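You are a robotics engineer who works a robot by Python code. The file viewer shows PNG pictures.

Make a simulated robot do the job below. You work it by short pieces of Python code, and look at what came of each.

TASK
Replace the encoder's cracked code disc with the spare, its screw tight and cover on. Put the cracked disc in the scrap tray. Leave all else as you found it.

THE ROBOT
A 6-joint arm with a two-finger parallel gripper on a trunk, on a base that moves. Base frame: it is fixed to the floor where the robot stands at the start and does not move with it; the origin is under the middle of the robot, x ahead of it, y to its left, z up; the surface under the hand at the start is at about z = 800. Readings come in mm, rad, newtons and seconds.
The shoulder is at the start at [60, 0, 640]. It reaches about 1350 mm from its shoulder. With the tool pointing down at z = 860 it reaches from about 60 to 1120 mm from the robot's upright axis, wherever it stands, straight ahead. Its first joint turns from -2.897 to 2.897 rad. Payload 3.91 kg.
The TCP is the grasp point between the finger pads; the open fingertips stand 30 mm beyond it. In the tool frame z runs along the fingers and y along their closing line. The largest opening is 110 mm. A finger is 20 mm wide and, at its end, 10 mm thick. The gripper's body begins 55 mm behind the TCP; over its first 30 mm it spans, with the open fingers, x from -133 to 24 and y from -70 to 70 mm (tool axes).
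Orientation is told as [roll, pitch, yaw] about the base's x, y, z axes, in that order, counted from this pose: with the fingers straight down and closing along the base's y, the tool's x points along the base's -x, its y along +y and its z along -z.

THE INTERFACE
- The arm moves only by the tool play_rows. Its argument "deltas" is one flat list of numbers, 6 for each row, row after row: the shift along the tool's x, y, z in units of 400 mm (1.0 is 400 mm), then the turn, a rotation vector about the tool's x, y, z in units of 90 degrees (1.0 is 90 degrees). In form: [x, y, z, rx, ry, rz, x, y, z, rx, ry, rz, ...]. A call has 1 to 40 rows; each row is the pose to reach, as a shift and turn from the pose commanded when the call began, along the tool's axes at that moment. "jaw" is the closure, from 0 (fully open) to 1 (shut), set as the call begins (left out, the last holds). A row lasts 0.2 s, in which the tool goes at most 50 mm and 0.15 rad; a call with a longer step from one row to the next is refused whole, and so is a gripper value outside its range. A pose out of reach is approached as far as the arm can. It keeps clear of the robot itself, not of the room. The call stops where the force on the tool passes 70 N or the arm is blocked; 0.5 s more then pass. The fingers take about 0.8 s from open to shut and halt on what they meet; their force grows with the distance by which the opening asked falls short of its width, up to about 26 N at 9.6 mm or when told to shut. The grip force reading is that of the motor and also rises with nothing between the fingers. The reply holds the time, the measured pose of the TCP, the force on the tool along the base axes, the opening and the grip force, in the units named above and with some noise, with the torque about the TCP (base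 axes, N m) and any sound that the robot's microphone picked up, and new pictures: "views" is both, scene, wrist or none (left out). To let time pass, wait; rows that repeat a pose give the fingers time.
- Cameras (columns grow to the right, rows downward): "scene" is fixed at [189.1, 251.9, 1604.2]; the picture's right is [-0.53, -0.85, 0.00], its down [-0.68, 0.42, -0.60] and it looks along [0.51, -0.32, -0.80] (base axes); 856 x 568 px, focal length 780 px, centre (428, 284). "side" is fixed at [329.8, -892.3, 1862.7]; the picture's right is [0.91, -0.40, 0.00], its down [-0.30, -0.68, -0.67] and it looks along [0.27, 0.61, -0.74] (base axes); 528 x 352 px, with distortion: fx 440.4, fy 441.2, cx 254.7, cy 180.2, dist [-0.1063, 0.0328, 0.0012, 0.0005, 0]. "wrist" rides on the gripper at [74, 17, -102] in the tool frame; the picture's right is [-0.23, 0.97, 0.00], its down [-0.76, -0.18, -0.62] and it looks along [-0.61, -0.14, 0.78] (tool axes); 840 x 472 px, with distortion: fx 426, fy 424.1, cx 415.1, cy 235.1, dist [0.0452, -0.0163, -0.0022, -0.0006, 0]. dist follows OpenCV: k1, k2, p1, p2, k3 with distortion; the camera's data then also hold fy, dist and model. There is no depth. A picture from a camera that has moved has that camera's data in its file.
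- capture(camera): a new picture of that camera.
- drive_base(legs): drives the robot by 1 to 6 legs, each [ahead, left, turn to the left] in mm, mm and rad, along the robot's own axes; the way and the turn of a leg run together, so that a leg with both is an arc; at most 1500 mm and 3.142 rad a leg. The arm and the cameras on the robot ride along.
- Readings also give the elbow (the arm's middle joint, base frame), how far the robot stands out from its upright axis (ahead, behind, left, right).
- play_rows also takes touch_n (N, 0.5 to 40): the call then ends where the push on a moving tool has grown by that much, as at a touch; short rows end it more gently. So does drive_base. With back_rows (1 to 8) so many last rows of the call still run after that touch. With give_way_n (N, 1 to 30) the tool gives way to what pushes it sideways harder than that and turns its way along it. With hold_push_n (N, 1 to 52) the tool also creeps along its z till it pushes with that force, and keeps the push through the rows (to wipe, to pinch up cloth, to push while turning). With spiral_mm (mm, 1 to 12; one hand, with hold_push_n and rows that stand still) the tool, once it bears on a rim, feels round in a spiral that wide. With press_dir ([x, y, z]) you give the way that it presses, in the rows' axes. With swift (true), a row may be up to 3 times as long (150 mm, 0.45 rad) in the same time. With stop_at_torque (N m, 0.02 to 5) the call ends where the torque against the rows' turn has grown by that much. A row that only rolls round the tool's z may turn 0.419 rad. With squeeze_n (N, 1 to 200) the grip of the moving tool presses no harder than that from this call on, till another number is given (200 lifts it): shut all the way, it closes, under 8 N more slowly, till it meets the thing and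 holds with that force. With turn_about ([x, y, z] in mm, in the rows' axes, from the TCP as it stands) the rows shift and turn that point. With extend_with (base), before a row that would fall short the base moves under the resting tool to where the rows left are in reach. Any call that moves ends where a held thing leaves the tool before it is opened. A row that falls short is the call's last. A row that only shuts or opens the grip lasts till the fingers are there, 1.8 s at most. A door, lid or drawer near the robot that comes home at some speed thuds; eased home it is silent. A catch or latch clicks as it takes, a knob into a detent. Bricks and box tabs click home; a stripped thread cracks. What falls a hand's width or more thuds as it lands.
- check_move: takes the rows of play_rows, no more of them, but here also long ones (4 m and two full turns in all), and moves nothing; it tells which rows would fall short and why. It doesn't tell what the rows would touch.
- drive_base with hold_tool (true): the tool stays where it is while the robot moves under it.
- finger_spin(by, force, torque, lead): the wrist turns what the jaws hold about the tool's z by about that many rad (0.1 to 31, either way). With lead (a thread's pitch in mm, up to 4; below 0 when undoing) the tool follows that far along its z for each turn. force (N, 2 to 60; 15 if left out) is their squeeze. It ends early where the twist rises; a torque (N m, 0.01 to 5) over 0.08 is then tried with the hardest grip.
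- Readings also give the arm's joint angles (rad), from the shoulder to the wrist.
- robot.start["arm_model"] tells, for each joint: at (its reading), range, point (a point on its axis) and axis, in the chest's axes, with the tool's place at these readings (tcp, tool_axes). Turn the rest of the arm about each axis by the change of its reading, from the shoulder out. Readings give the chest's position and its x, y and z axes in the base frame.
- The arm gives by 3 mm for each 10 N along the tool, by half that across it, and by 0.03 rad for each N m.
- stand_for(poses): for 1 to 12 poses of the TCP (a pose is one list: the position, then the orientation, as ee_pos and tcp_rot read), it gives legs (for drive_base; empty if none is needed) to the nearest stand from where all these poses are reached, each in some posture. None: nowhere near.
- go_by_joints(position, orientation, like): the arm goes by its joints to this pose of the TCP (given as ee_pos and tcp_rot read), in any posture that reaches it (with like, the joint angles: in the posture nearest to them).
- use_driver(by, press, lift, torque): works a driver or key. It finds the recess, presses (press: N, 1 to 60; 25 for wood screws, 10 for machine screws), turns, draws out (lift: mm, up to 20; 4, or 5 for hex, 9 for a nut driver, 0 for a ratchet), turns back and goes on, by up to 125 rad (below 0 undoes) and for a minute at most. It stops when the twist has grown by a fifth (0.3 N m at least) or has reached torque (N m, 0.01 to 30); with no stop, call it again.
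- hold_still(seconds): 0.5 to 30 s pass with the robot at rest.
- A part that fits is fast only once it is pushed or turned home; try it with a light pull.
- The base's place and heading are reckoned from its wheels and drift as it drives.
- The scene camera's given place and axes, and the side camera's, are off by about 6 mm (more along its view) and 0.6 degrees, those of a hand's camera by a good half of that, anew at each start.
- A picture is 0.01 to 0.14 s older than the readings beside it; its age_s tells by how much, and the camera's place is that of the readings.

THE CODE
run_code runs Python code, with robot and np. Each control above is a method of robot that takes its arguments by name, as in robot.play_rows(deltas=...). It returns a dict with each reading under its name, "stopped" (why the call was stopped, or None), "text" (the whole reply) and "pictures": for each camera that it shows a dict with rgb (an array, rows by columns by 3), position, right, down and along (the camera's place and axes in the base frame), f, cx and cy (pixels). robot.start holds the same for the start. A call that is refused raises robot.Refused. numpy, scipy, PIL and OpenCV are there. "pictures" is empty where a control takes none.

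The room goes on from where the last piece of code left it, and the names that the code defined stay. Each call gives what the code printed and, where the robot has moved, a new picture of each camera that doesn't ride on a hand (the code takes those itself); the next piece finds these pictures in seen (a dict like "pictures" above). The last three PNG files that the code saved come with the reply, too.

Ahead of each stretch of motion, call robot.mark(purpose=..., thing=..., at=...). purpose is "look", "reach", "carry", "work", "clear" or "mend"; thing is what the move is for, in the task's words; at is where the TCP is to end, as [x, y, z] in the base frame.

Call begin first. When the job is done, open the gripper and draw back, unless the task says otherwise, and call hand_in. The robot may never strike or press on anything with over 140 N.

Request:
begin()

```text
The code runs in /workdir/runs/start0.
time: 0.0
ee_pos: [586.9, -77.6, 1129.3]
tcp_rot: [0.0, 0.001, -0.001]
wrist_force: [0.3, -0.1, -0.5]
moment: [0.0, 0.0, 0.02]
gripper_width: 110.3
finger_force: 0.2
joint angles: [0.147, -0.093, 0.0, 1.559, 0.0, 1.672, -0.147]
elbow: [50.6, -1.2, 1233.9]
robot x, y, heading: [-0.4, 3.0, 0.001]
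stands out: [723.0, 305.0, 305.0, 305.0]
chest position: [62.0, 0.5, 639.6]
chest axes: [[1.0, 0.0, -0.0025], [0.0, 1.0, 0.0002], [0.0025, -0.0002, 1.0]]
at 0 s; pictures: scene, side
```

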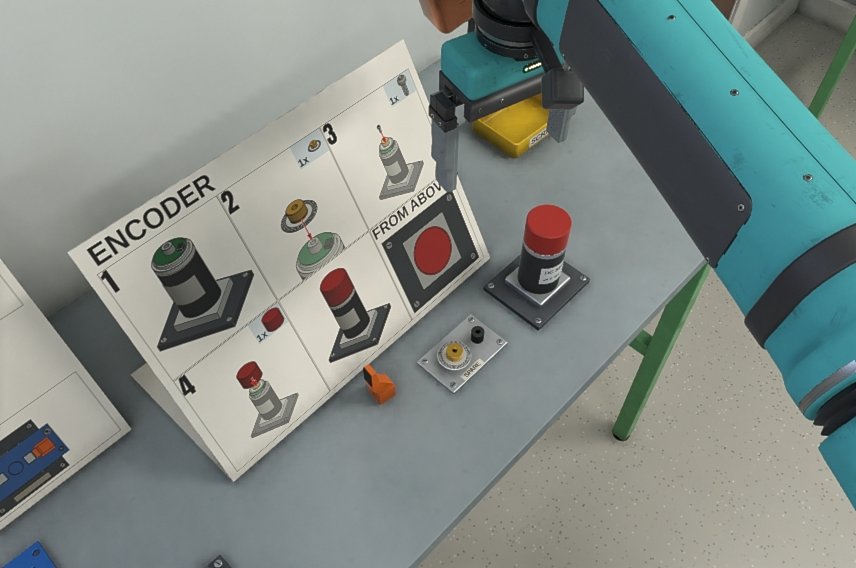

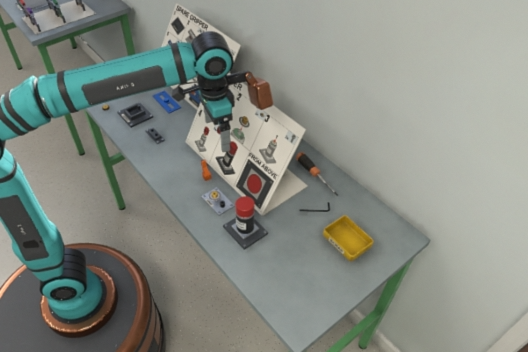

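```python
from PIL import Image
import cv2
print(robot.start.keys())
print(robot.start['text'])
print(robot.start['arm_model'])
P={}
for c in ['scene','side','wrist']:
    r=robot.capture(camera=c)
    P[c]=r['pictures'][c]
    print(c,{k:v for k,v in P[c].items() if k!='rgb'})
def crop(p,box,s,name):
    im=Image.fromarray(p['rgb'] if isinstance(p,dict) else p).crop(box)
    im=im.resize((int(im.width*s),int(im.height*s)),Image.BICUBIC); im.save(name)
crop(P['scene'],(60,30,500,490),3,'a.png')
crop(P['scene'],(340,180,620,420),5,'b.png')
crop(P['wrist'],(0,0,840,472),1.6,'c.png')
```

```text
dict_keys(['stopped', 'text', 'time', 'ee_pos', 'tcp_rot', 'wrist_force', 'moment', 'gripper_width', 'finger_force', 'joint angles', 'elbow', 'robot x, y, heading', 'stands out', 'chest position', 'chest axes', 'pictures', 'arm_model'])
time: 0.0
ee_pos: [586.9, -77.6, 1129.3]
tcp_rot: [0.0, 0.001, -0.001]
wrist_force: [0.3, -0.1, -0.5]
moment: [0.0, 0.0, 0.02]
gripper_width: 110.3
finger_force: 0.2
joint angles: [0.147, -0.093, 0.0, 1.559, 0.0, 1.672, -0.147]
elbow: [50.6, -1.2, 1233.9]
robot x, y, heading: [-0.4, 3.0, 0.001]
stands out: [723.0, 305.0, 305.0, 305.0]
chest position: [62.0, 0.5, 639.6]
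chest axes: [[1.0, 0.0, -0.0025], [0.0, 1.0, 0.0002], [0.0025, -0.0002, 1.0]]
{'at': [0.14696, -0.09198, 0.0, 1.5591, 0.00035, 1.67272, -0.14661], 'range': [[-2.86234, 2.86234], [-1.46608, 2.05949], [0.0, 0.0], [0.03491, 2.56563], [-2.86234, 2.86234], [-2.00713, 2.00713], [-3.00197, 3.00197]], 'point': [[-1.2, 0.1, -149.3], [-1.6, 0.2, 0.7], [-18.2, 2.6, 177.7], [-11.5, 1.5, 595.2], [155.9, -23.3, 659.7], [521.9, -77.4, 699.2], [522.2, -77.4, 629.2]], 'axis': [[0.0025, -0.0002, -1.0], [0.1464, 0.9892, 0.0001], [0.0, 0.0, 0.0], [0.1464, 0.9892, 0.0001], [0.9836, -0.1456, 0.106], [0.1464, 0.9892, 0.0005], [0.0043, -0.0001, -1.0]], 'slides': [False, False, False, False, False, False, False], 'tcp': [522.8, -77.5, 494.2], 'tool_axes': [[-1.0, 0.0003, -0.0043], [0.0003, 1.0, -0.0001], [0.0043, -0.0001, -1.0]]}
scene {'position': array([ 189.1,  251.9, 1604.2]), 'right': array([-0.5275, -0.8495,  0.    ]), 'down': array([-0.6778,  0.4209, -0.6028]), 'along': array([ 0.5121, -0.318 , -0.7979]), 'f': 780.3, 'cx': 428.0, 'cy': 284.0, 'age_s': 0.042}
side {'position': array([ 329.8, -892.3, 1862.7]), 'right': array([ 0.9144, -0.4047,  0.    ]), 'down': array([-0.2999, -0.6777, -0.6714]), 'along': array([ 0.2717,  0.614 , -0.7411]), 'f': 440.4, 'cx': 254.7, 'cy': 180.2, 'fy': 441.2, 'dist': array([-0.1063,  0.0328,  0.0012,  0.0005,  0.    ]), 'model': 'radial', 'age_s': 0.023}
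wrist {'position': array([ 514.7,  -61.2, 1232.4]), 'right': array([2.277e-01, 9.738e-01, 2.000e-04]), 'down': array([ 0.7629, -0.1786,  0.6214]), 'along': array([ 0.6051, -0.1412, -0.7835]), 'f': 426.0, 'cx': 415.1, 'cy': 235.1, 'fy': 424.1, 'dist': array([ 0.0452, -0.0163, -0.0022, -0.0006,  0.    ]), 'model': 'radial', 'age_s': 0.035}
at 0 s; pictures: a.png, b.png, c.png
```

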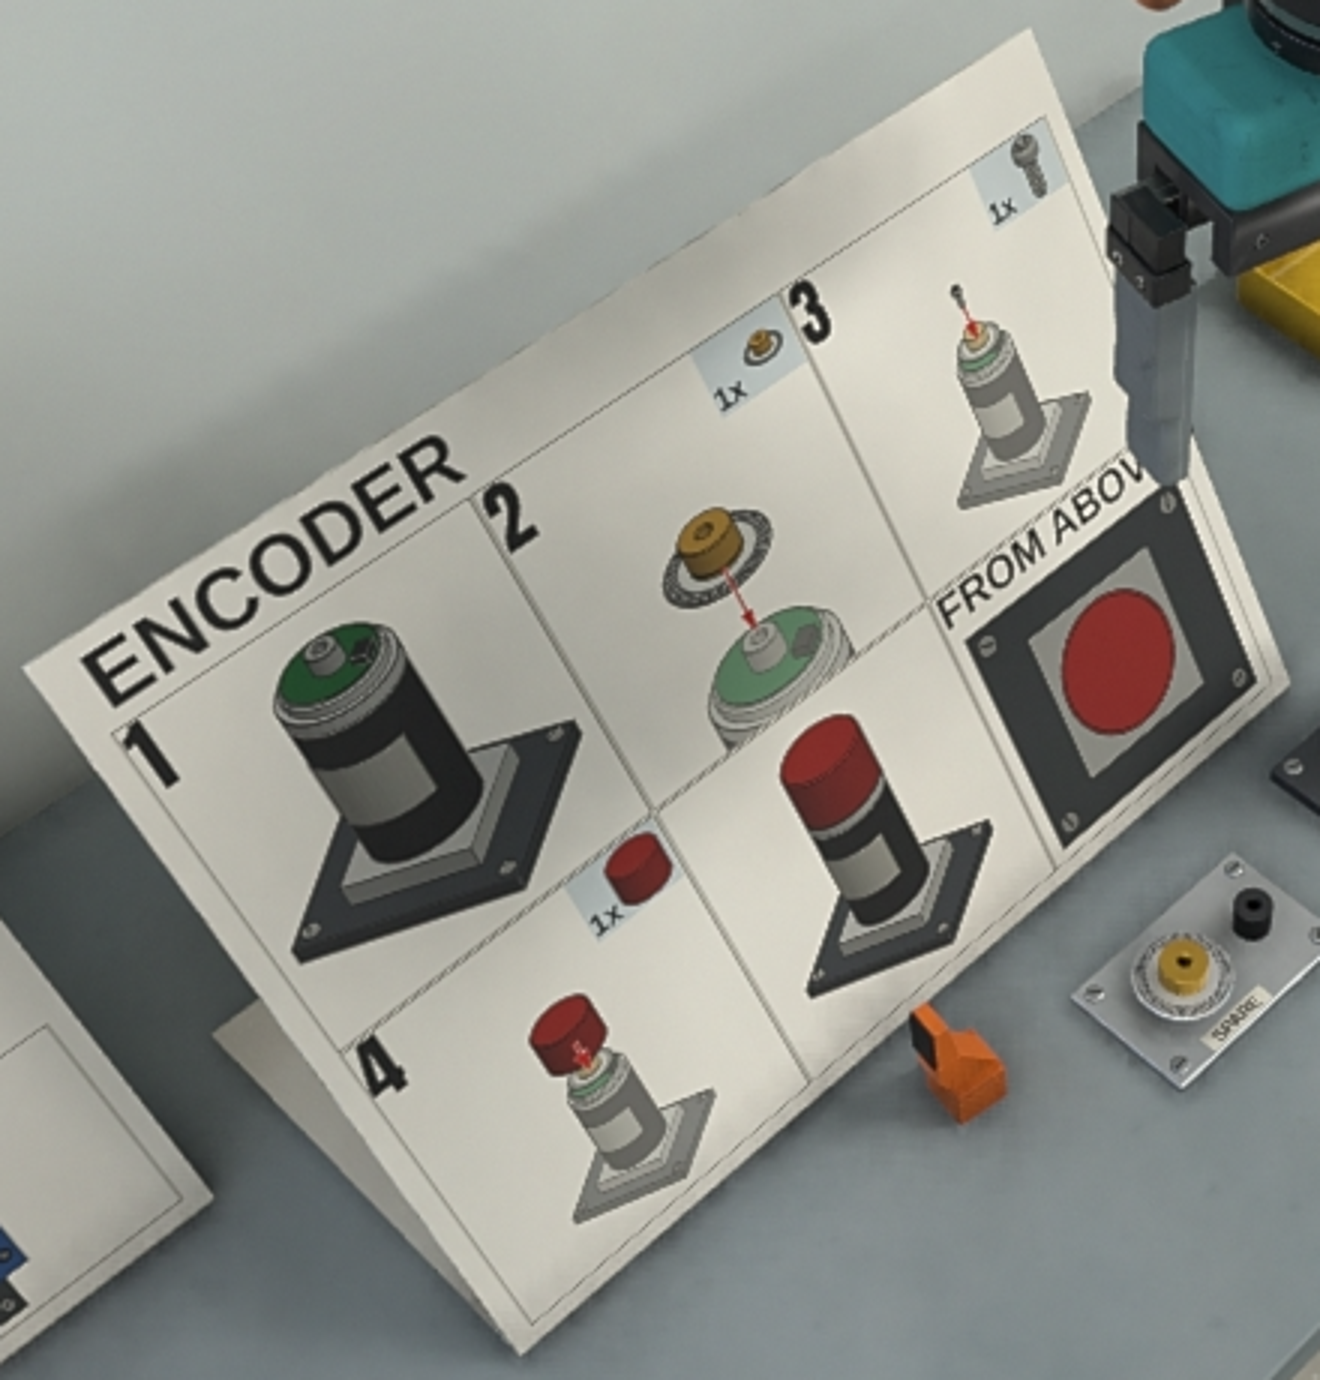

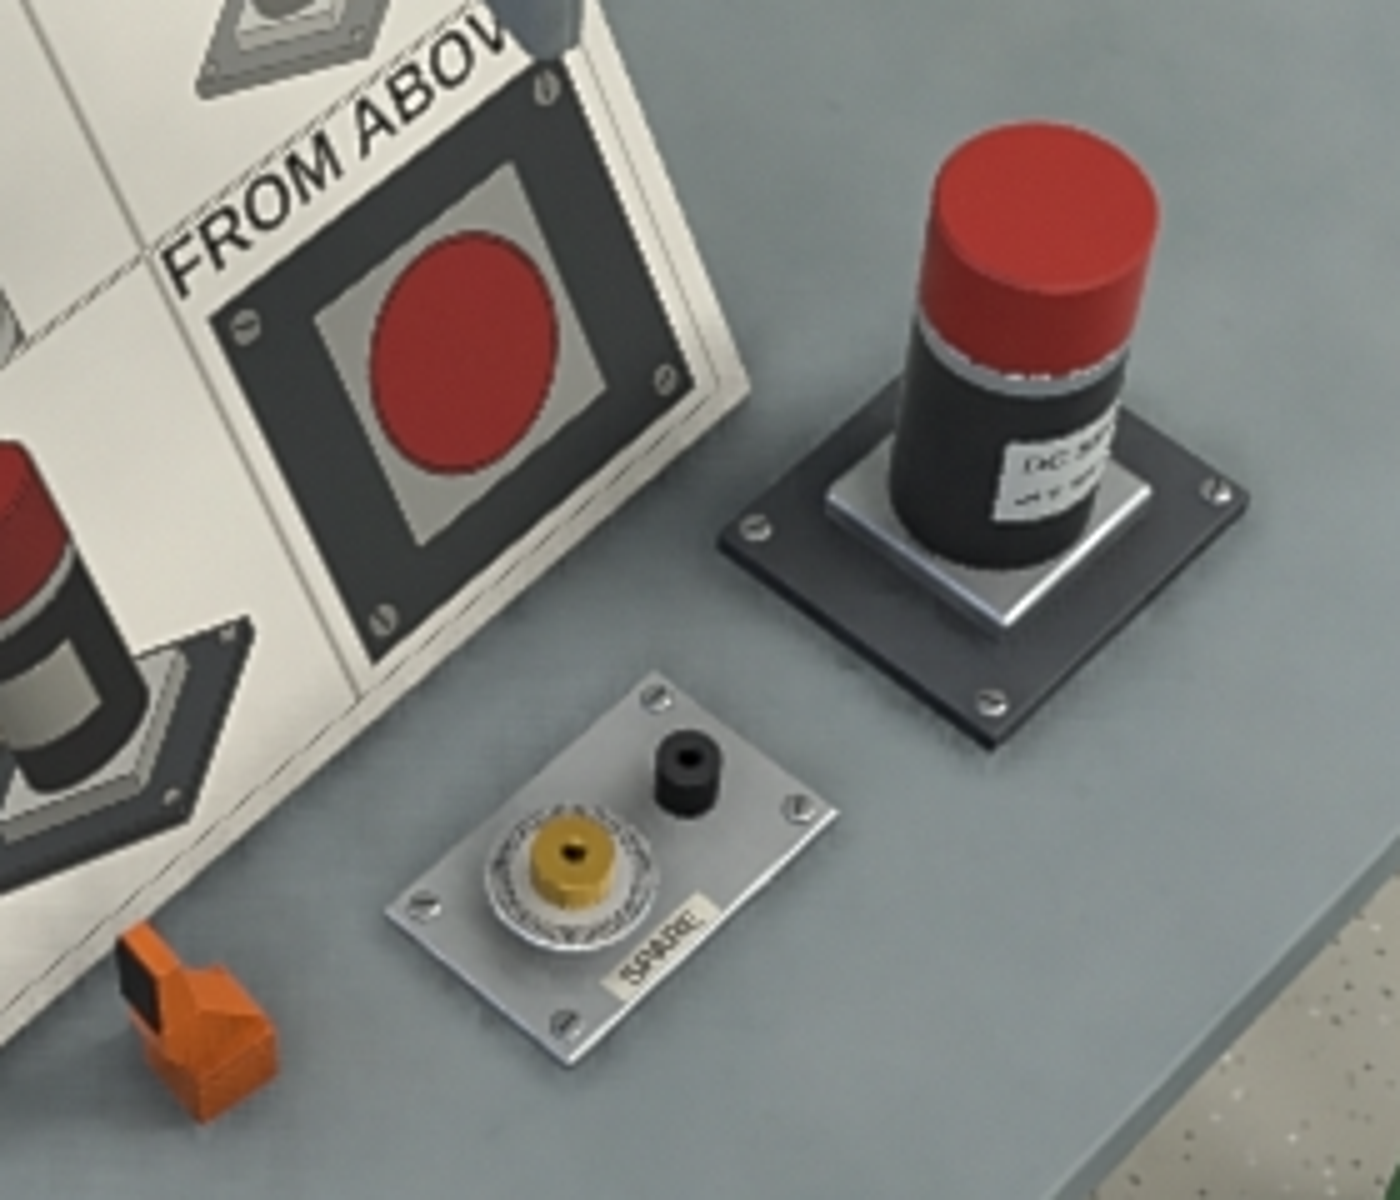

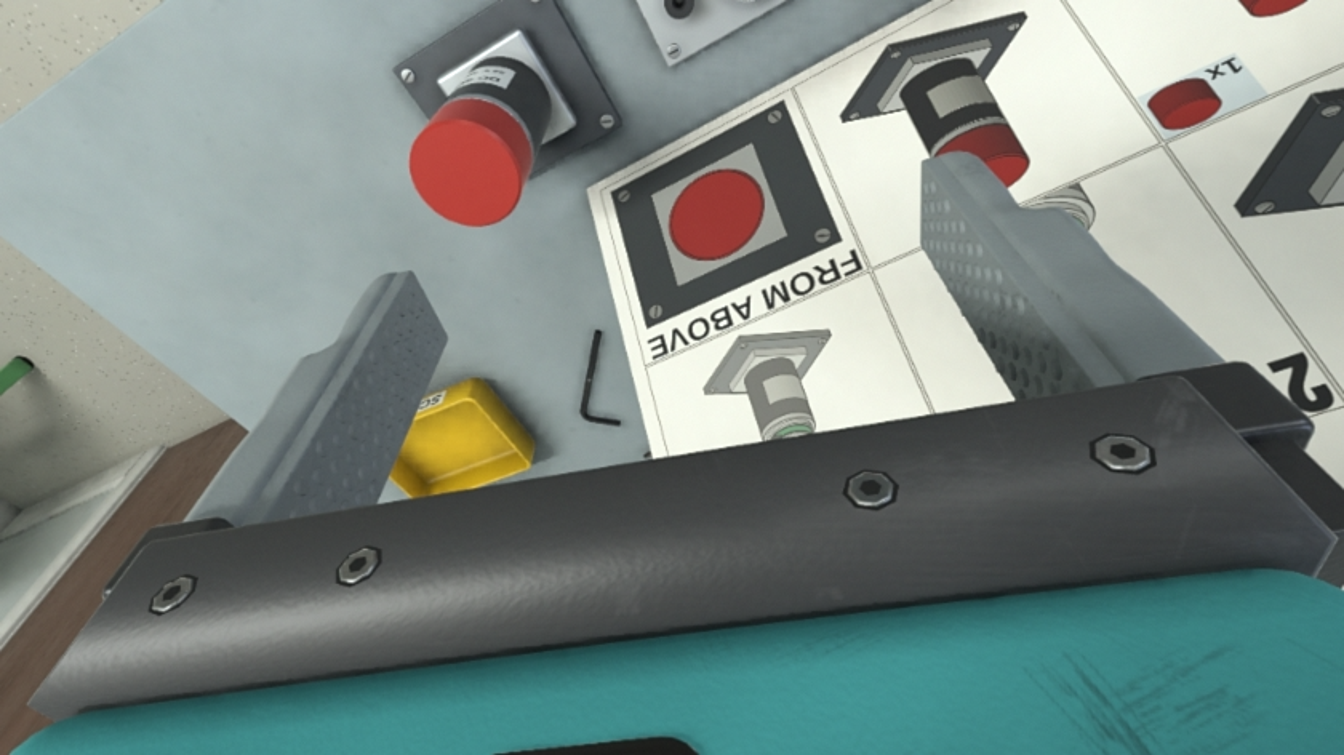

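```python
def avg(c,n=8):
    ps=[robot.capture(camera=c)['pictures'][c] for i in range(n)]
    p=dict(ps[0]); p['rgb']=np.clip(np.mean([q['rgb'].astype(float) for q in ps],0)+0.5,0,255).astype(np.uint8)
    for k in ['position','right','down','along']:
        p[k]=np.mean([q[k] for q in ps],0)
    return p
def K(p): return np.array([[p['f'],0,p['cx']],[0,p.get('fy',p['f']),p['cy']],[0,0,1.]])
def Rc(p): return np.array([p['right'],p['down'],p['along']],float)
def ray(p,uv):
    d=np.array(p.get('dist',np.zeros(5)),float)
    x=cv2.undistortPoints(np.array([[uv]],float),K(p),d)[0,0]
    v=Rc(p).T@np.array([x[0],x[1],1]); return np.array(p['position'],float),v/np.linalg.norm(v)
def onz(p,uv,z):
    o,v=ray(p,uv); return o+v*(z-o[2])/v[2]
def proj(p,X):
    X=np.atleast_2d(np.array(X,float)); Xc=(X-p['position'])@Rc(p).T
    d=np.array(p.get('dist',np.zeros(5)),float)
    return cv2.projectPoints(Xc.reshape(-1,1,3),np.zeros(3),np.zeros(3),K(p),d)[0].reshape(-1,2)
def tri(*obs):
    A=np.zeros((3,3));b=np.zeros(3);rs=[]
    for p,uv in obs:
        o,v=ray(p,uv);M=np.eye(3)-np.outer(v,v);A+=M;b+=M@o;rs.append((o,M))
    X=np.linalg.solve(A,b)
    return X.round(1),[round(float(np.linalg.norm(M@(X-o))),1) for o,M in rs]
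for c in P: P[c]=avg(c)
P0=dict(P)
crop(P['side'],(170,130,400,280),6,'a.png')
crop(P['side'],(0,0,528,352),2.6,'b.png')
crop(P['scene'],(400,0,640,200),5,'c.png')
print('cover top',tri((P['scene'],(549,221.3)),(P['wrist'],(291,107.5)),(P['side'],(245,203.5))))
print('cover top',tri((P['scene'],(549,221.3)),(P['wrist'],(291,107.5))))
print('screw a',tri((P['scene'],(491,285.3)),(P['wrist'],(379.5,75.5))))
print('screw b',tri((P['scene'],(583,278)),(P['wrist'],(254.5,47))))
print('screw c',tri((P['scene'],(471,319.3)),(P['wrist'],(420.5,31.5))))
print('post',tri((P['scene'],(477.6,331.3)),(P['wrist'],(423.5,2.5))))
print(robot.capture(camera='scene')['text'])
```

```text
cover top (array([ 617.4, -181.1,  927.3]), [8.1, 5.1, 4.3])
cover top (array([ 601.9, -162. ,  964.7]), [1.5, 1.5])
screw a (array([ 633.7, -118.8,  841. ]), [3.5, 3.5])
screw b (array([ 583.7, -217. ,  845.2]), [0.1, 0.1])
screw c (array([610., -75., 830.]), [4.3, 4.3])
post (array([586.8, -67.7, 839.9]), [3.7, 3.7])
taken
at 0 s; pictures: a.png, b.png, c.png
```

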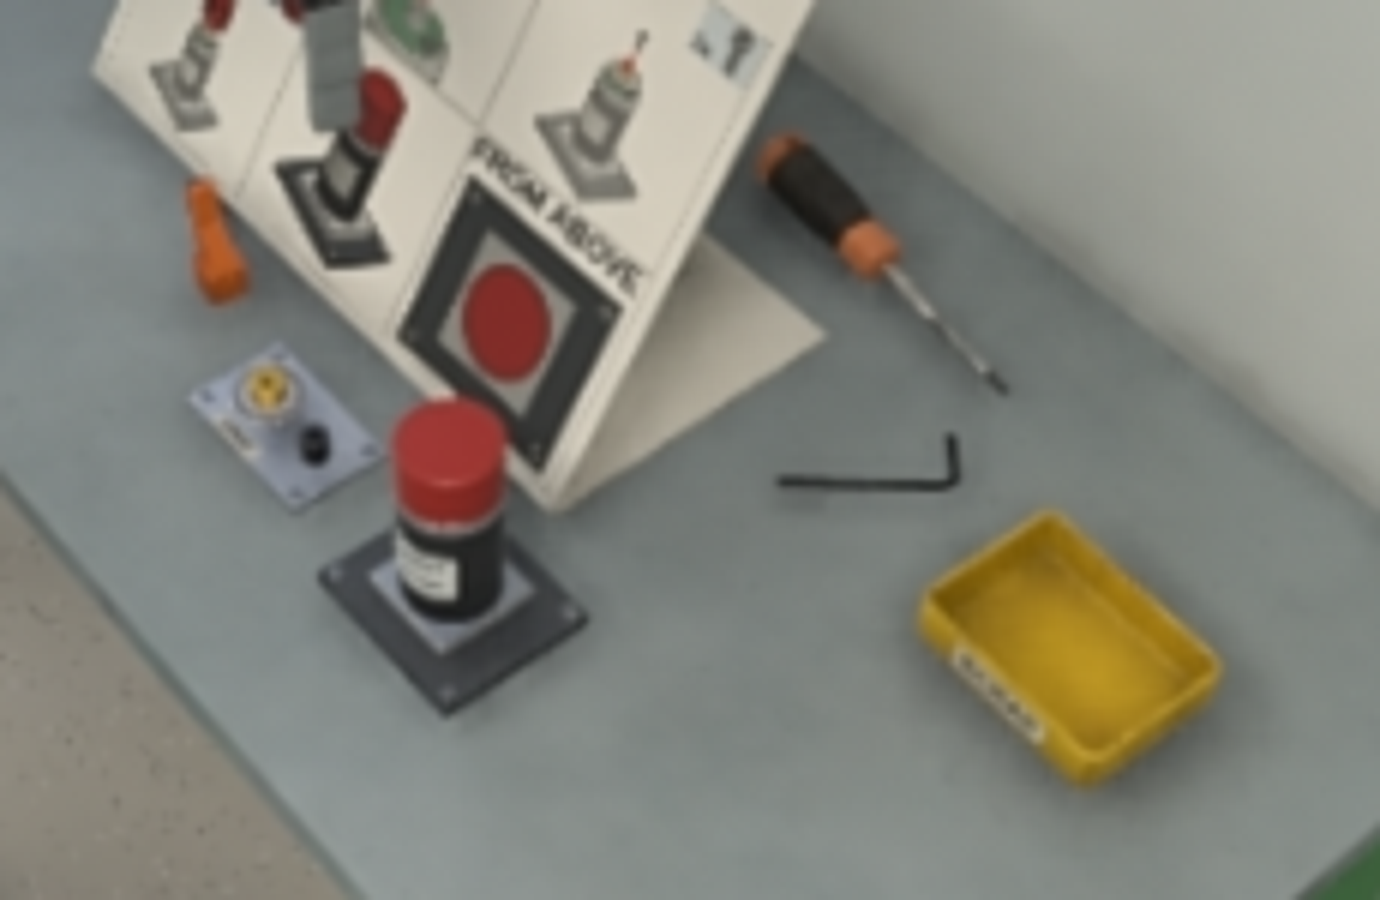

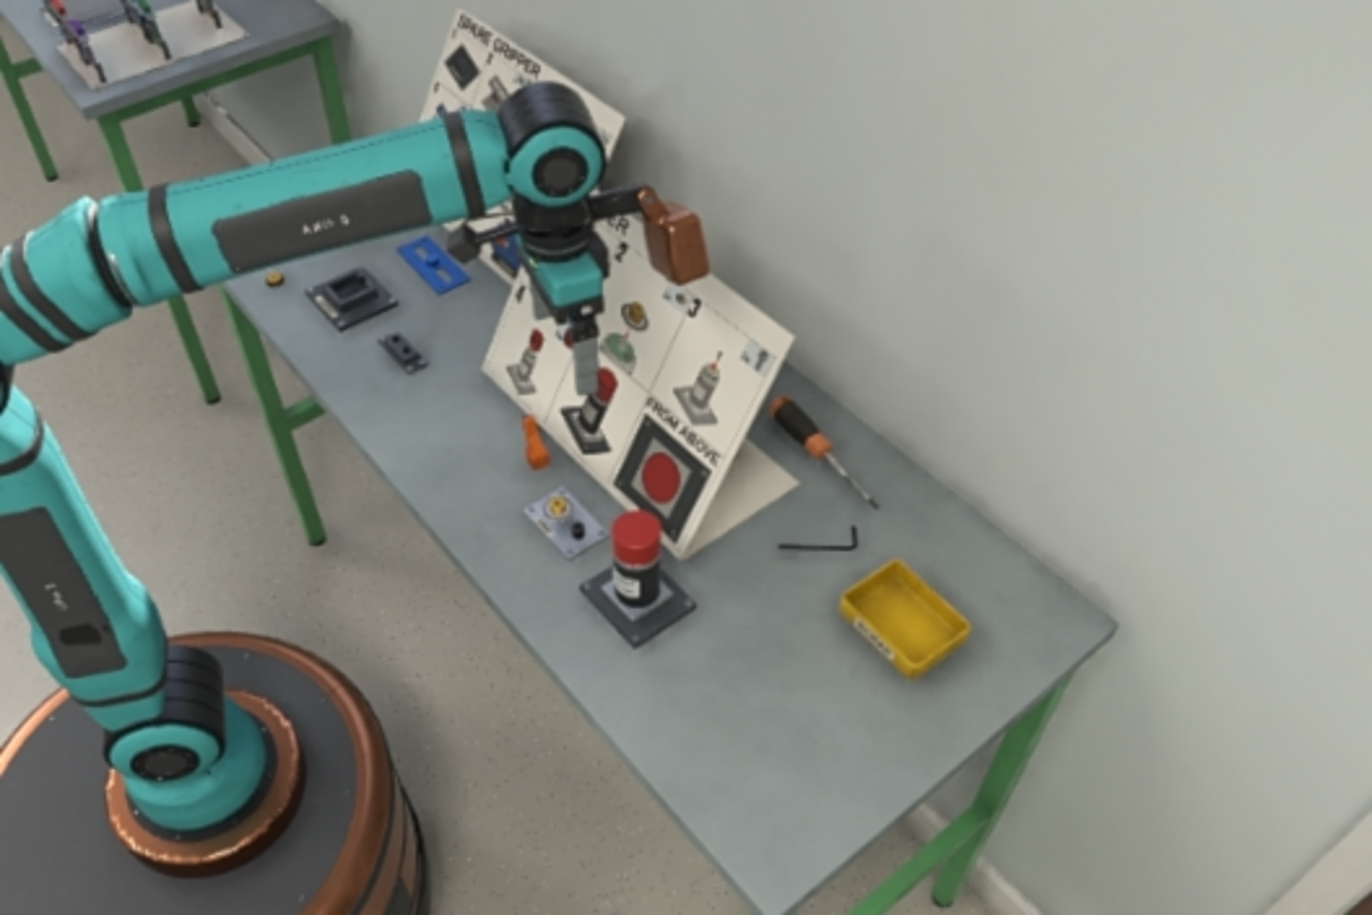

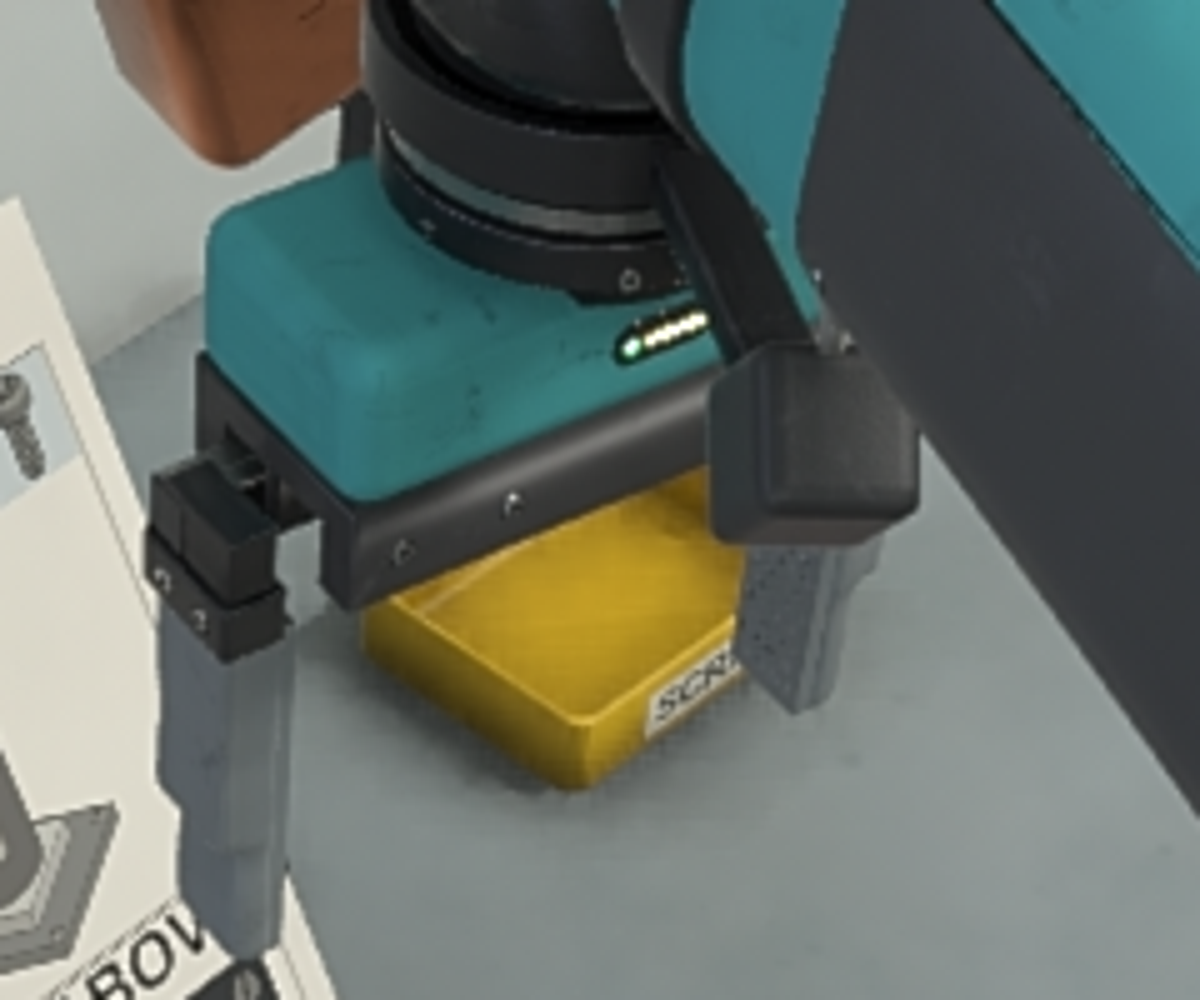

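```python
P['scene']=avg('scene',20)
crop(P['scene'],(360,60,440,200),9,'a.png')
crop(P['wrist'],(220,0,520,160),4.5,'b.png')
crop(P['scene'],(130,180,360,330),6,'c.png')
```

```text
at 0 s; pictures: a.png, b.png, c.png
```

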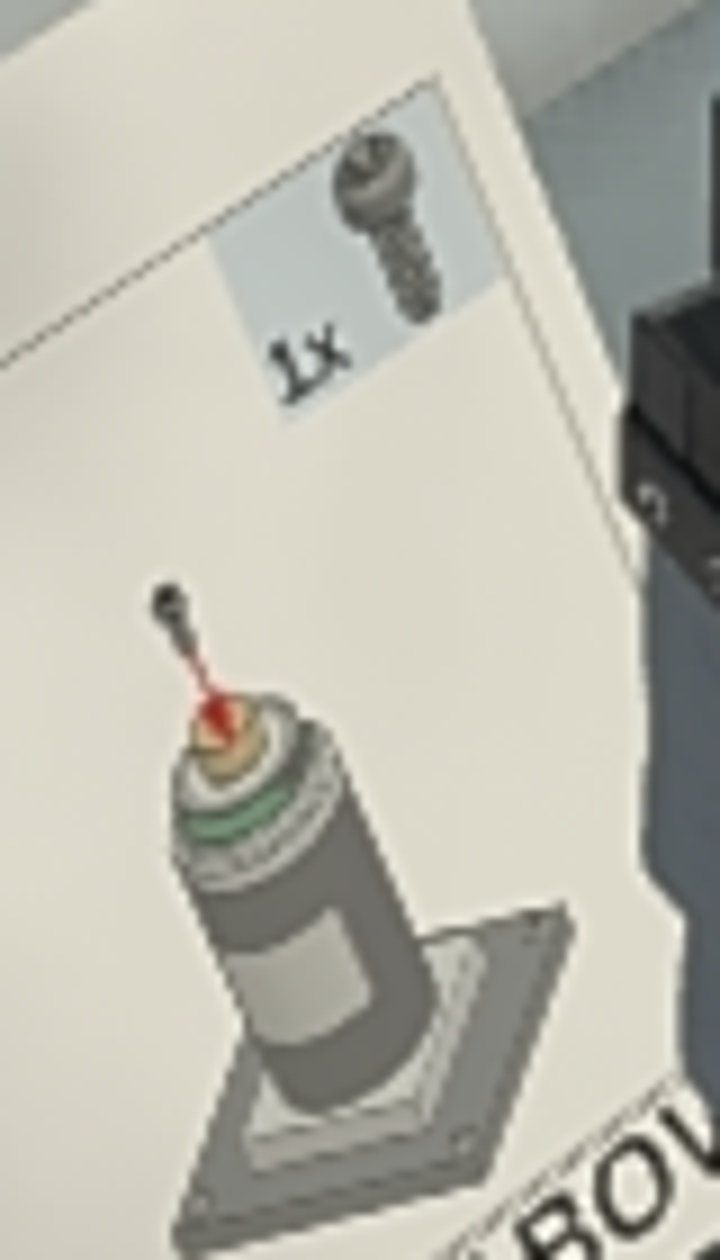

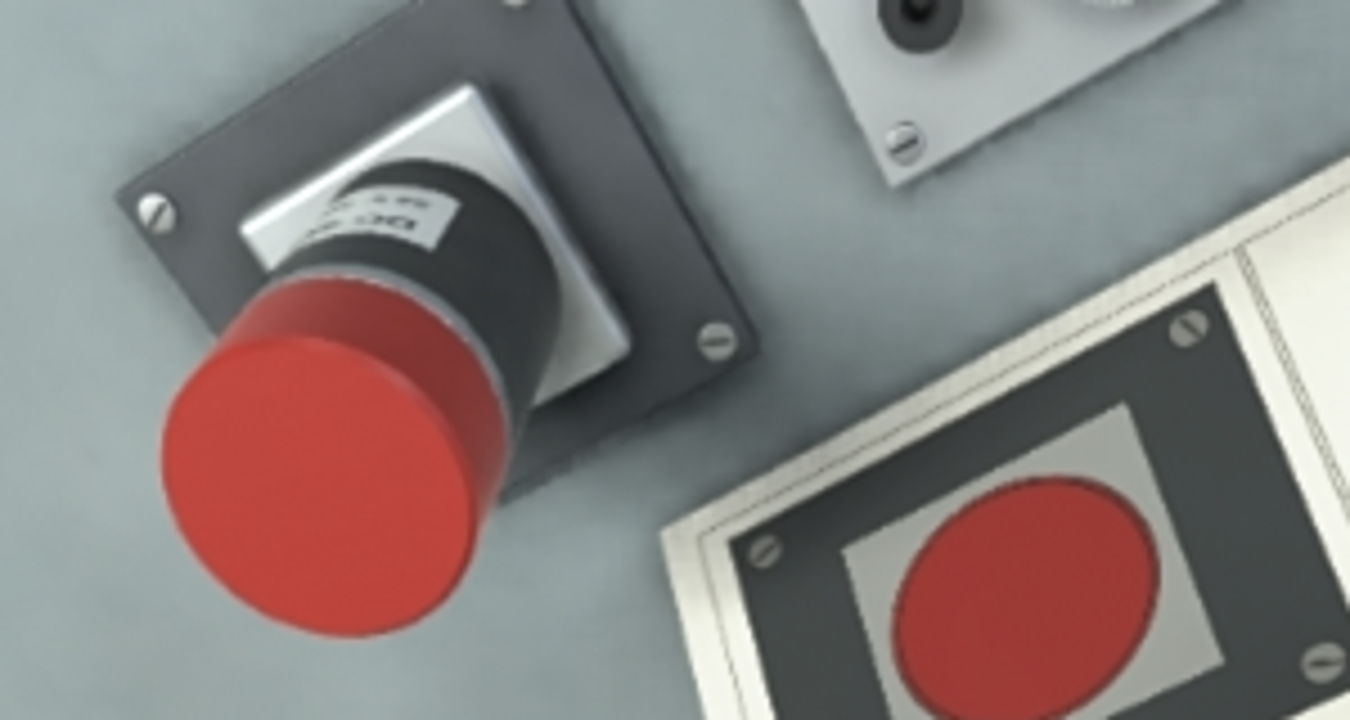

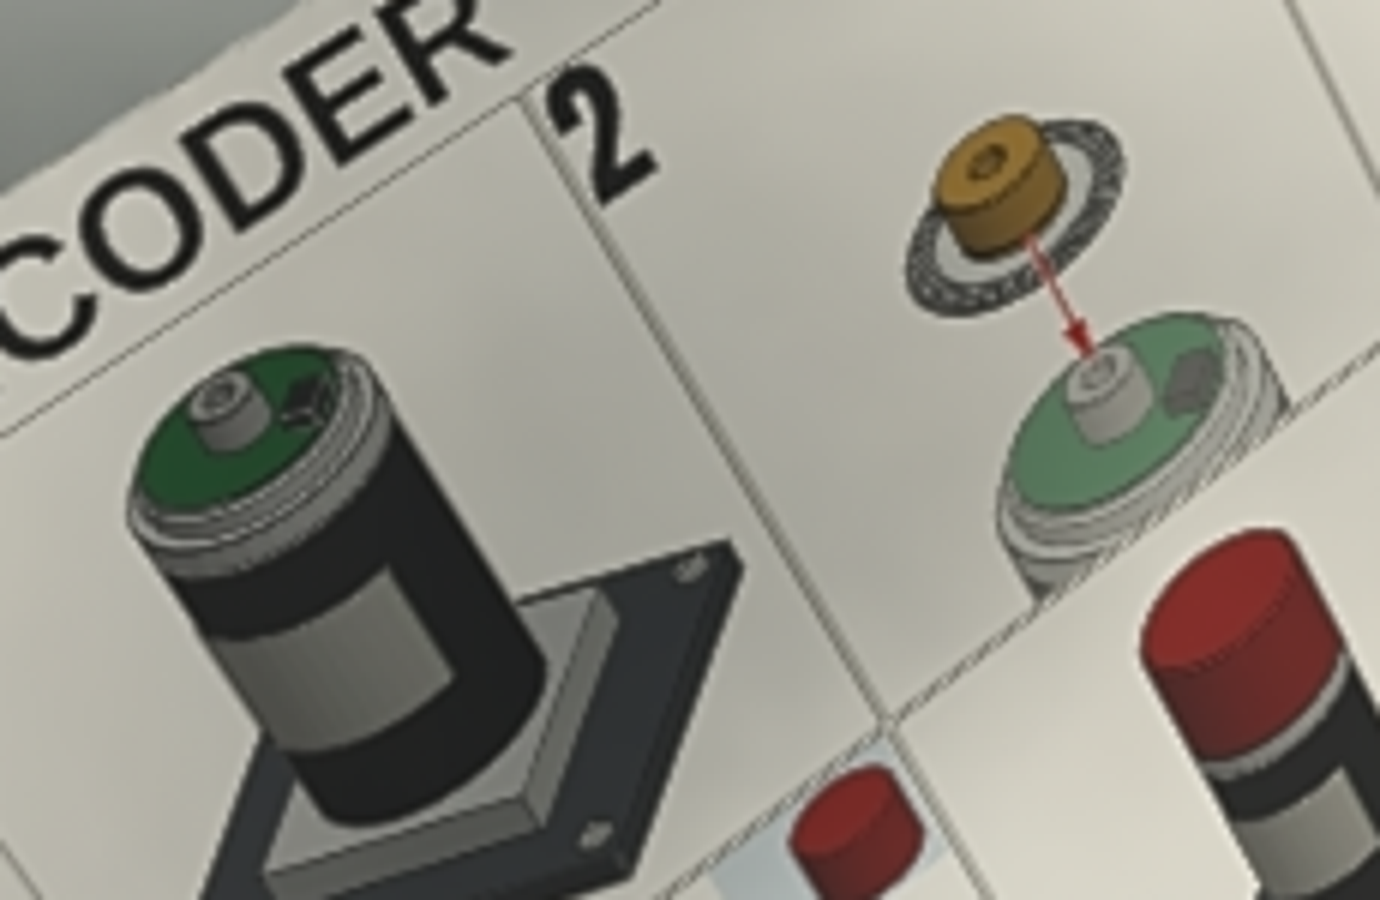

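```python
from scipy.spatial.transform import Rotation as Ro
from scipy.optimize import least_squares
R0=np.diag([-1.,1,-1])
def Rt(rot): return Ro.from_euler('xyz',rot).as_matrix()@R0
np.set_printoptions(precision=2,suppress=True,linewidth=160)
w=P0['wrist']; st=robot.start
Rs=Rt(st['tcp_rot'])
print(Rs.T@(w['position']-np.array(st['ee_pos'])), (Rc(w)@Rs).round(4).tolist())
for i in range(4):
    r=robot.capture(camera='wrist'); print(r.keys(), r['pictures']['wrist']['position'], r['pictures']['wrist']['along'].tolist())
V={'scene':P0['scene'],'side':P0['side'],'w0':P0['wrist']}
OBS={
'e1':{'scene':(491.2,285.4),'w0':(379.1,75.8)},
'e2':{'scene':(583.2,278),'w0':(254.7,47.3),'side':(244.5,245.5)},
'e3':{'scene':(538.2,320.4),'side':(226.2,225.8)},
's1':{'scene':(424.6,361),'side':(216.3,188.8)},
's2':{'scene':(471,319.4),'side':(231.3,205.2),'w0':(420.9,31.8)},
's3':{'scene':(499.6,341.4),'side':(219.5,212.3)},
's4':{'scene':(453.2,384.6),'side':(204.5,196)},
'cTR':{'scene':(403.3,40),'side':(305.4,129.6)},
'cBL':{'scene':(234,481.7),'side':(185.8,142.3)},
'cBR':{'scene':(490,259.4),'side':(262.2,215.5),'w0':(366.9,117.8)},
'f1':{'scene':(389,245.2),'w0':(514.4,146.9),'side':(249.3,162.7)},
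'f2':{'scene':(449.2,197.6),'w0':(410,194.4),'side':(271.2,182.2)},
'f3':{'scene':(473,256),'w0':(389.8,122.4),'side':(259.2,205.2)},
'f4':{'scene':(416.8,304),'w0':(484,72.9),'side':(238.5,185.7)},
'cov':{'scene':(549.2,221.5),'w0':(290.8,108),'side':(245,203.5)},
'post':{'scene':(477.8,331.4),'w0':(424,1.8),'side':(222.4,202.8)},
'hub':{'scene':(454.6,350.2),'side':(214.4,193.6)},
}
def corr(name,p,C):
    c=C['wrist' if name.startswith('w') else name]
    q=dict(p); R=Rc(p); U,_,Vt=np.linalg.svd(R); R=U@Vt
    q['position']=np.array(p['position'])+R.T@c[:3]
    R2=Ro.from_rotvec(c[3:6]).as_matrix()@R
    q['right'],q['down'],q['along']=R2
    return q
def BA(extra=None):
    names=list(OBS); X0=[tri(*[(V[v],uv) for v,uv in OBS[n].items()])[0] for n in names]
    def un(x): return {'scene':x[0:6],'side':x[6:12],'wrist':x[12:18]},dict(zip(names,x[18:].reshape(-1,3)))
    def f(x):
        C,X=un(x); r=[]
        for k,s in (('scene',1),('side',1),('wrist',.55)):
            r+=list(C[k][:3]/(np.array([3.5,3.5,6])*s))+list(C[k][3:]/(0.007*s))
        Q={v:corr(v,V[v],C) for v in V}
        for v in V:
            ns=[n for n in names if v in OBS[n]]
            if ns: r+=list(((proj(Q[v],[X[n] for n in ns])-np.array([OBS[n][v] for n in ns]))/(0.7 if v[0]=='w' else 0.4)).ravel())
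        if extra: r+=list(extra(C,X,Q))
        return np.array(r)
    s=least_squares(f,np.r_[np.zeros(18),np.ravel(X0)],loss='soft_l1',x_scale='jac')
    C,X=un(s.x); print('cost',s.cost,len(s.fun))
    return C,X
def ex(C,X,Q):
    return [(X['e1'][2]-X['e2'][2])/.2,(X['e1'][2]-X['e3'][2])/.2]+[(X['s1'][2]-X[k][2])/.2 for k in('s2','s3','s4')]+[(X['cBL'][2]-X['cBR'][2])/.7]
C,X=BA(ex)
for k in C: print(k,C[k][:3],np.degrees(C[k][3:]))
for k in X: print(k,X[k])
crop(P0['side'],(160,20,300,170),8,'a.png')
crop(P0['side'],(0,0,200,160),6,'b.png')
for c in ('scene','side'):
    print(proj(corr(c,V[c],C),[np.array(st['ee_pos'])+[0,s*60,-30] for s in (1,-1)]))
```

```text
[  72.32   16.33 -103.03] [[-0.2267, 0.974, -0.0004], [-0.7625, -0.1778, -0.6222], [-0.606, -0.1406, 0.7829]]
dict_keys(['stopped', 'text', 'taken', 'pictures']) [ 514.7  -61.2 1232.4] [0.6051, -0.1412, -0.7835]
dict_keys(['stopped', 'text', 'taken', 'pictures']) [ 514.7  -61.2 1232.4] [0.6051, -0.1412, -0.7835]
dict_keys(['stopped', 'text', 'taken', 'pictures']) [ 514.7  -61.2 1232.4] [0.6051, -0.1412, -0.7835]
dict_keys(['stopped', 'text', 'taken', 'pictures']) [ 514.7  -61.2 1232.4] [0.6051, -0.1412, -0.7835]
cost 7.538032038498492 110
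scene [2.1  5.36 1.61] [ 0.53 -0.    0.4 ]
side [-0.38  0.25 -0.23] [ 0.02 -0.15 -0.1 ]
wrist [0.38 1.38 0.  ] [-0.05  0.03 -0.06]
e1 [ 643.82 -127.61  801.75]
e2 [ 592.29 -234.82  801.77]
e3 [ 569.53 -147.06  801.73]
s1 [594.33   1.82 798.87]
s2 [615.06 -78.37 798.87]
s3 [570.42 -90.18 798.87]
s4 [549.71 -10.11 798.87]
cTR [ 830.32 -113.97 1059.29]
cBL [574.05 254.91 795.53]
cBR [ 684.21 -153.44  795.49]
f1 [703.2  -15.69 891.24]
f2 [ 730.1  -116.44  891.53]
f3 [ 686.73 -127.46  816.21]
f4 [660.17 -27.2  815.22]
cov [ 617.28 -180.92  919.2 ]
post [589.14 -70.01 812.71]
hub [578.24 -29.69 818.76]
[[447.87 181.88]
 [556.55 133.39]]
[[209.07 121.04]
 [225.48 149.51]]
at 0 s; pictures: a.png, b.png
```

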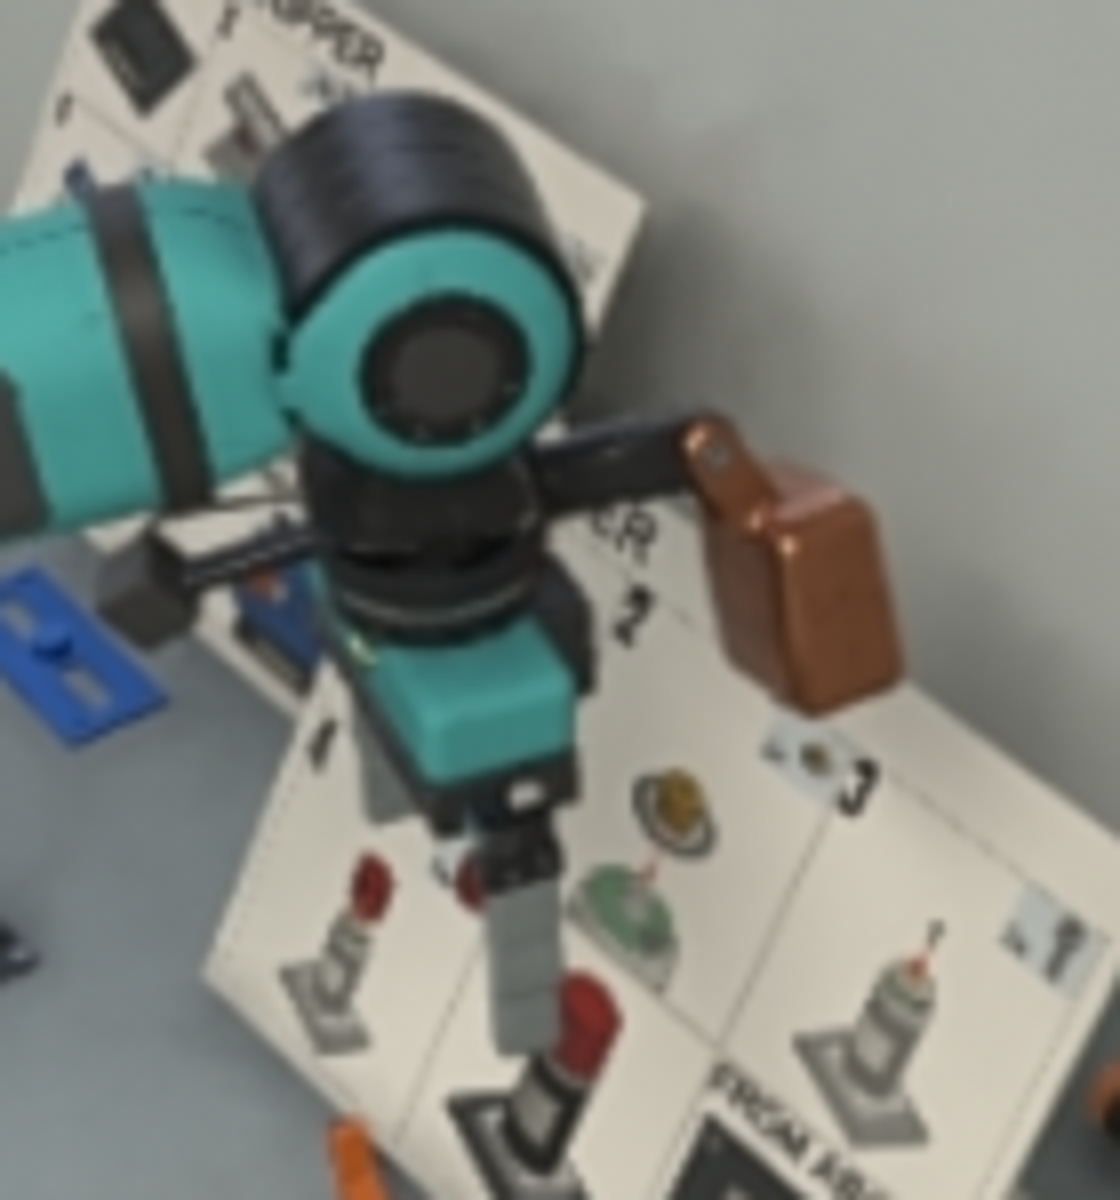

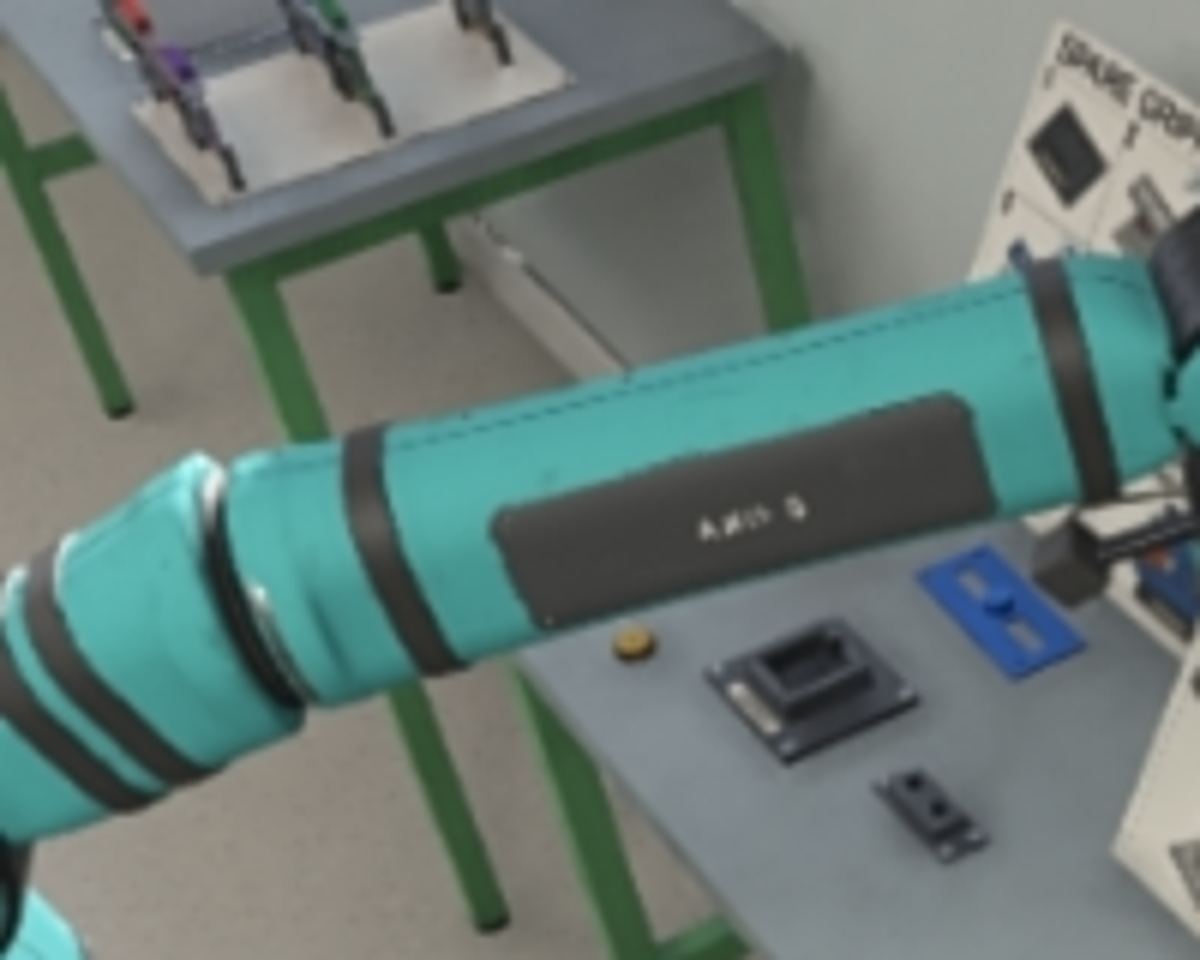

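```python
S={'last':robot.start}
LOG=[]
def rep(r):
    S['last']=r; LOG.append(r)
    t=r['text']
    print(' | '.join(l for l in t.split('\n') if not l.startswith(('elbow','robot x','stands','chest'))))
    return r
def cur():
    r=S['last']; return np.array(r['ee_pos'],float),Rt(r['tcp_rot'])
def path(pts,rad):
    pts=[np.array(p,float) for p in pts]; out=[pts[0]]
    for i in range(1,len(pts)-1):
        a,b,c=pts[i-1:i+2]; la,lc=np.linalg.norm(a-b),np.linalg.norm(c-b)
        ra=min(rad,la*(0.5 if i>1 else .8)); rc=min(rad,lc*(0.5 if i<len(pts)-2 else .8))
        p0=b+(a-b)/la*ra; p2=b+(c-b)/lc*rc
        for t in np.linspace(0,1,15): out.append((1-t)**2*p0+2*t*(1-t)*b+t*t*p2)
    out.append(pts[-1]); return np.array(out)
def rows_to(pts,yaw=None,step=32,rad=30,rot=None,nmin=2,rspan=(0,1),start=None):
    p0,Rn=start if start is not None else cur()
    R1=Rn if (yaw is None and rot is None) else Rt(rot if rot is not None else [0,0,np.radians(yaw)])
    rv=Ro.from_matrix(Rn.T@R1).as_rotvec()
    Q=path([p0]+list(pts),rad); s=np.r_[0,np.cumsum(np.linalg.norm(np.diff(Q,axis=0),axis=1))]+np.arange(len(Q))*1e-9
    for n in range(nmin,41):
        v=np.minimum(1,np.minimum(np.arange(n)+1,n-np.arange(n))/2.5); u=np.cumsum(v)/v.sum()
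        W=np.array([np.interp(u*s[-1],s,Q[:,k]) for k in range(3)]).T
        ur=np.clip((u-rspan[0])/(rspan[1]-rspan[0]),0,1)
        if np.diff(np.r_[0,u]).max()*s[-1]<=step and np.diff(np.r_[0,ur]).max()*np.linalg.norm(rv)<=0.14: break
    return np.c_[(W-p0)@Rn/400,np.outer(ur,rv)/(np.pi/2)]
def go(pts,yaw=None,step=32,rad=30,rot=None,nmin=2,rspan=(0,1),width=None,start=None,**kw):
    D=rows_to(pts,yaw,step,rad,rot,nmin,rspan,start)
    if width is not None: kw['jaw']=1-width/110
    return rep(robot.play_rows(deltas=[float(x) for x in D.ravel()],**kw))
WR={'w0':robot.start}
def snap(name,n=8):
    V[name]=avg('wrist',n); WR[name]=S['last']; p,R=cur()
    print(name,'cam in tool',R.T@(V[name]['position']-p),(Rc(V[name])@R).round(4).tolist())
    return V[name]
robot.mark(purpose='reach',thing='encoder cover',at=[617,-181,930])
go([[617,-181,1010]],yaw=60,width=78)
p=snap('w1'); crop(p,(0,0,840,472),2,'a.png')
```

```text
time: 3.2 | ee_pos: [617.7, -181.0, 1012.4] | tcp_rot: [0.0, -0.001, 1.049] | wrist_force: [-0.1, -0.6, -0.1] | moment: [0.01, 0.0, 0.01] | gripper_width: 78.2 | finger_force: 0.1 | joint angles: [0.316, -0.021, 0.0, 1.702, 0.002, 1.457, -1.363] | joints allow a turn about the tool's z of: [4.363, -1.571]
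w1 cam in tool [  74.34   15.91 -101.47] [[-0.2291, 0.9733, 0.0005], [-0.761, -0.1789, -0.6236], [-0.6069, -0.1433, 0.7817]]
at 3 s; pictures: scene, side, a.png
```

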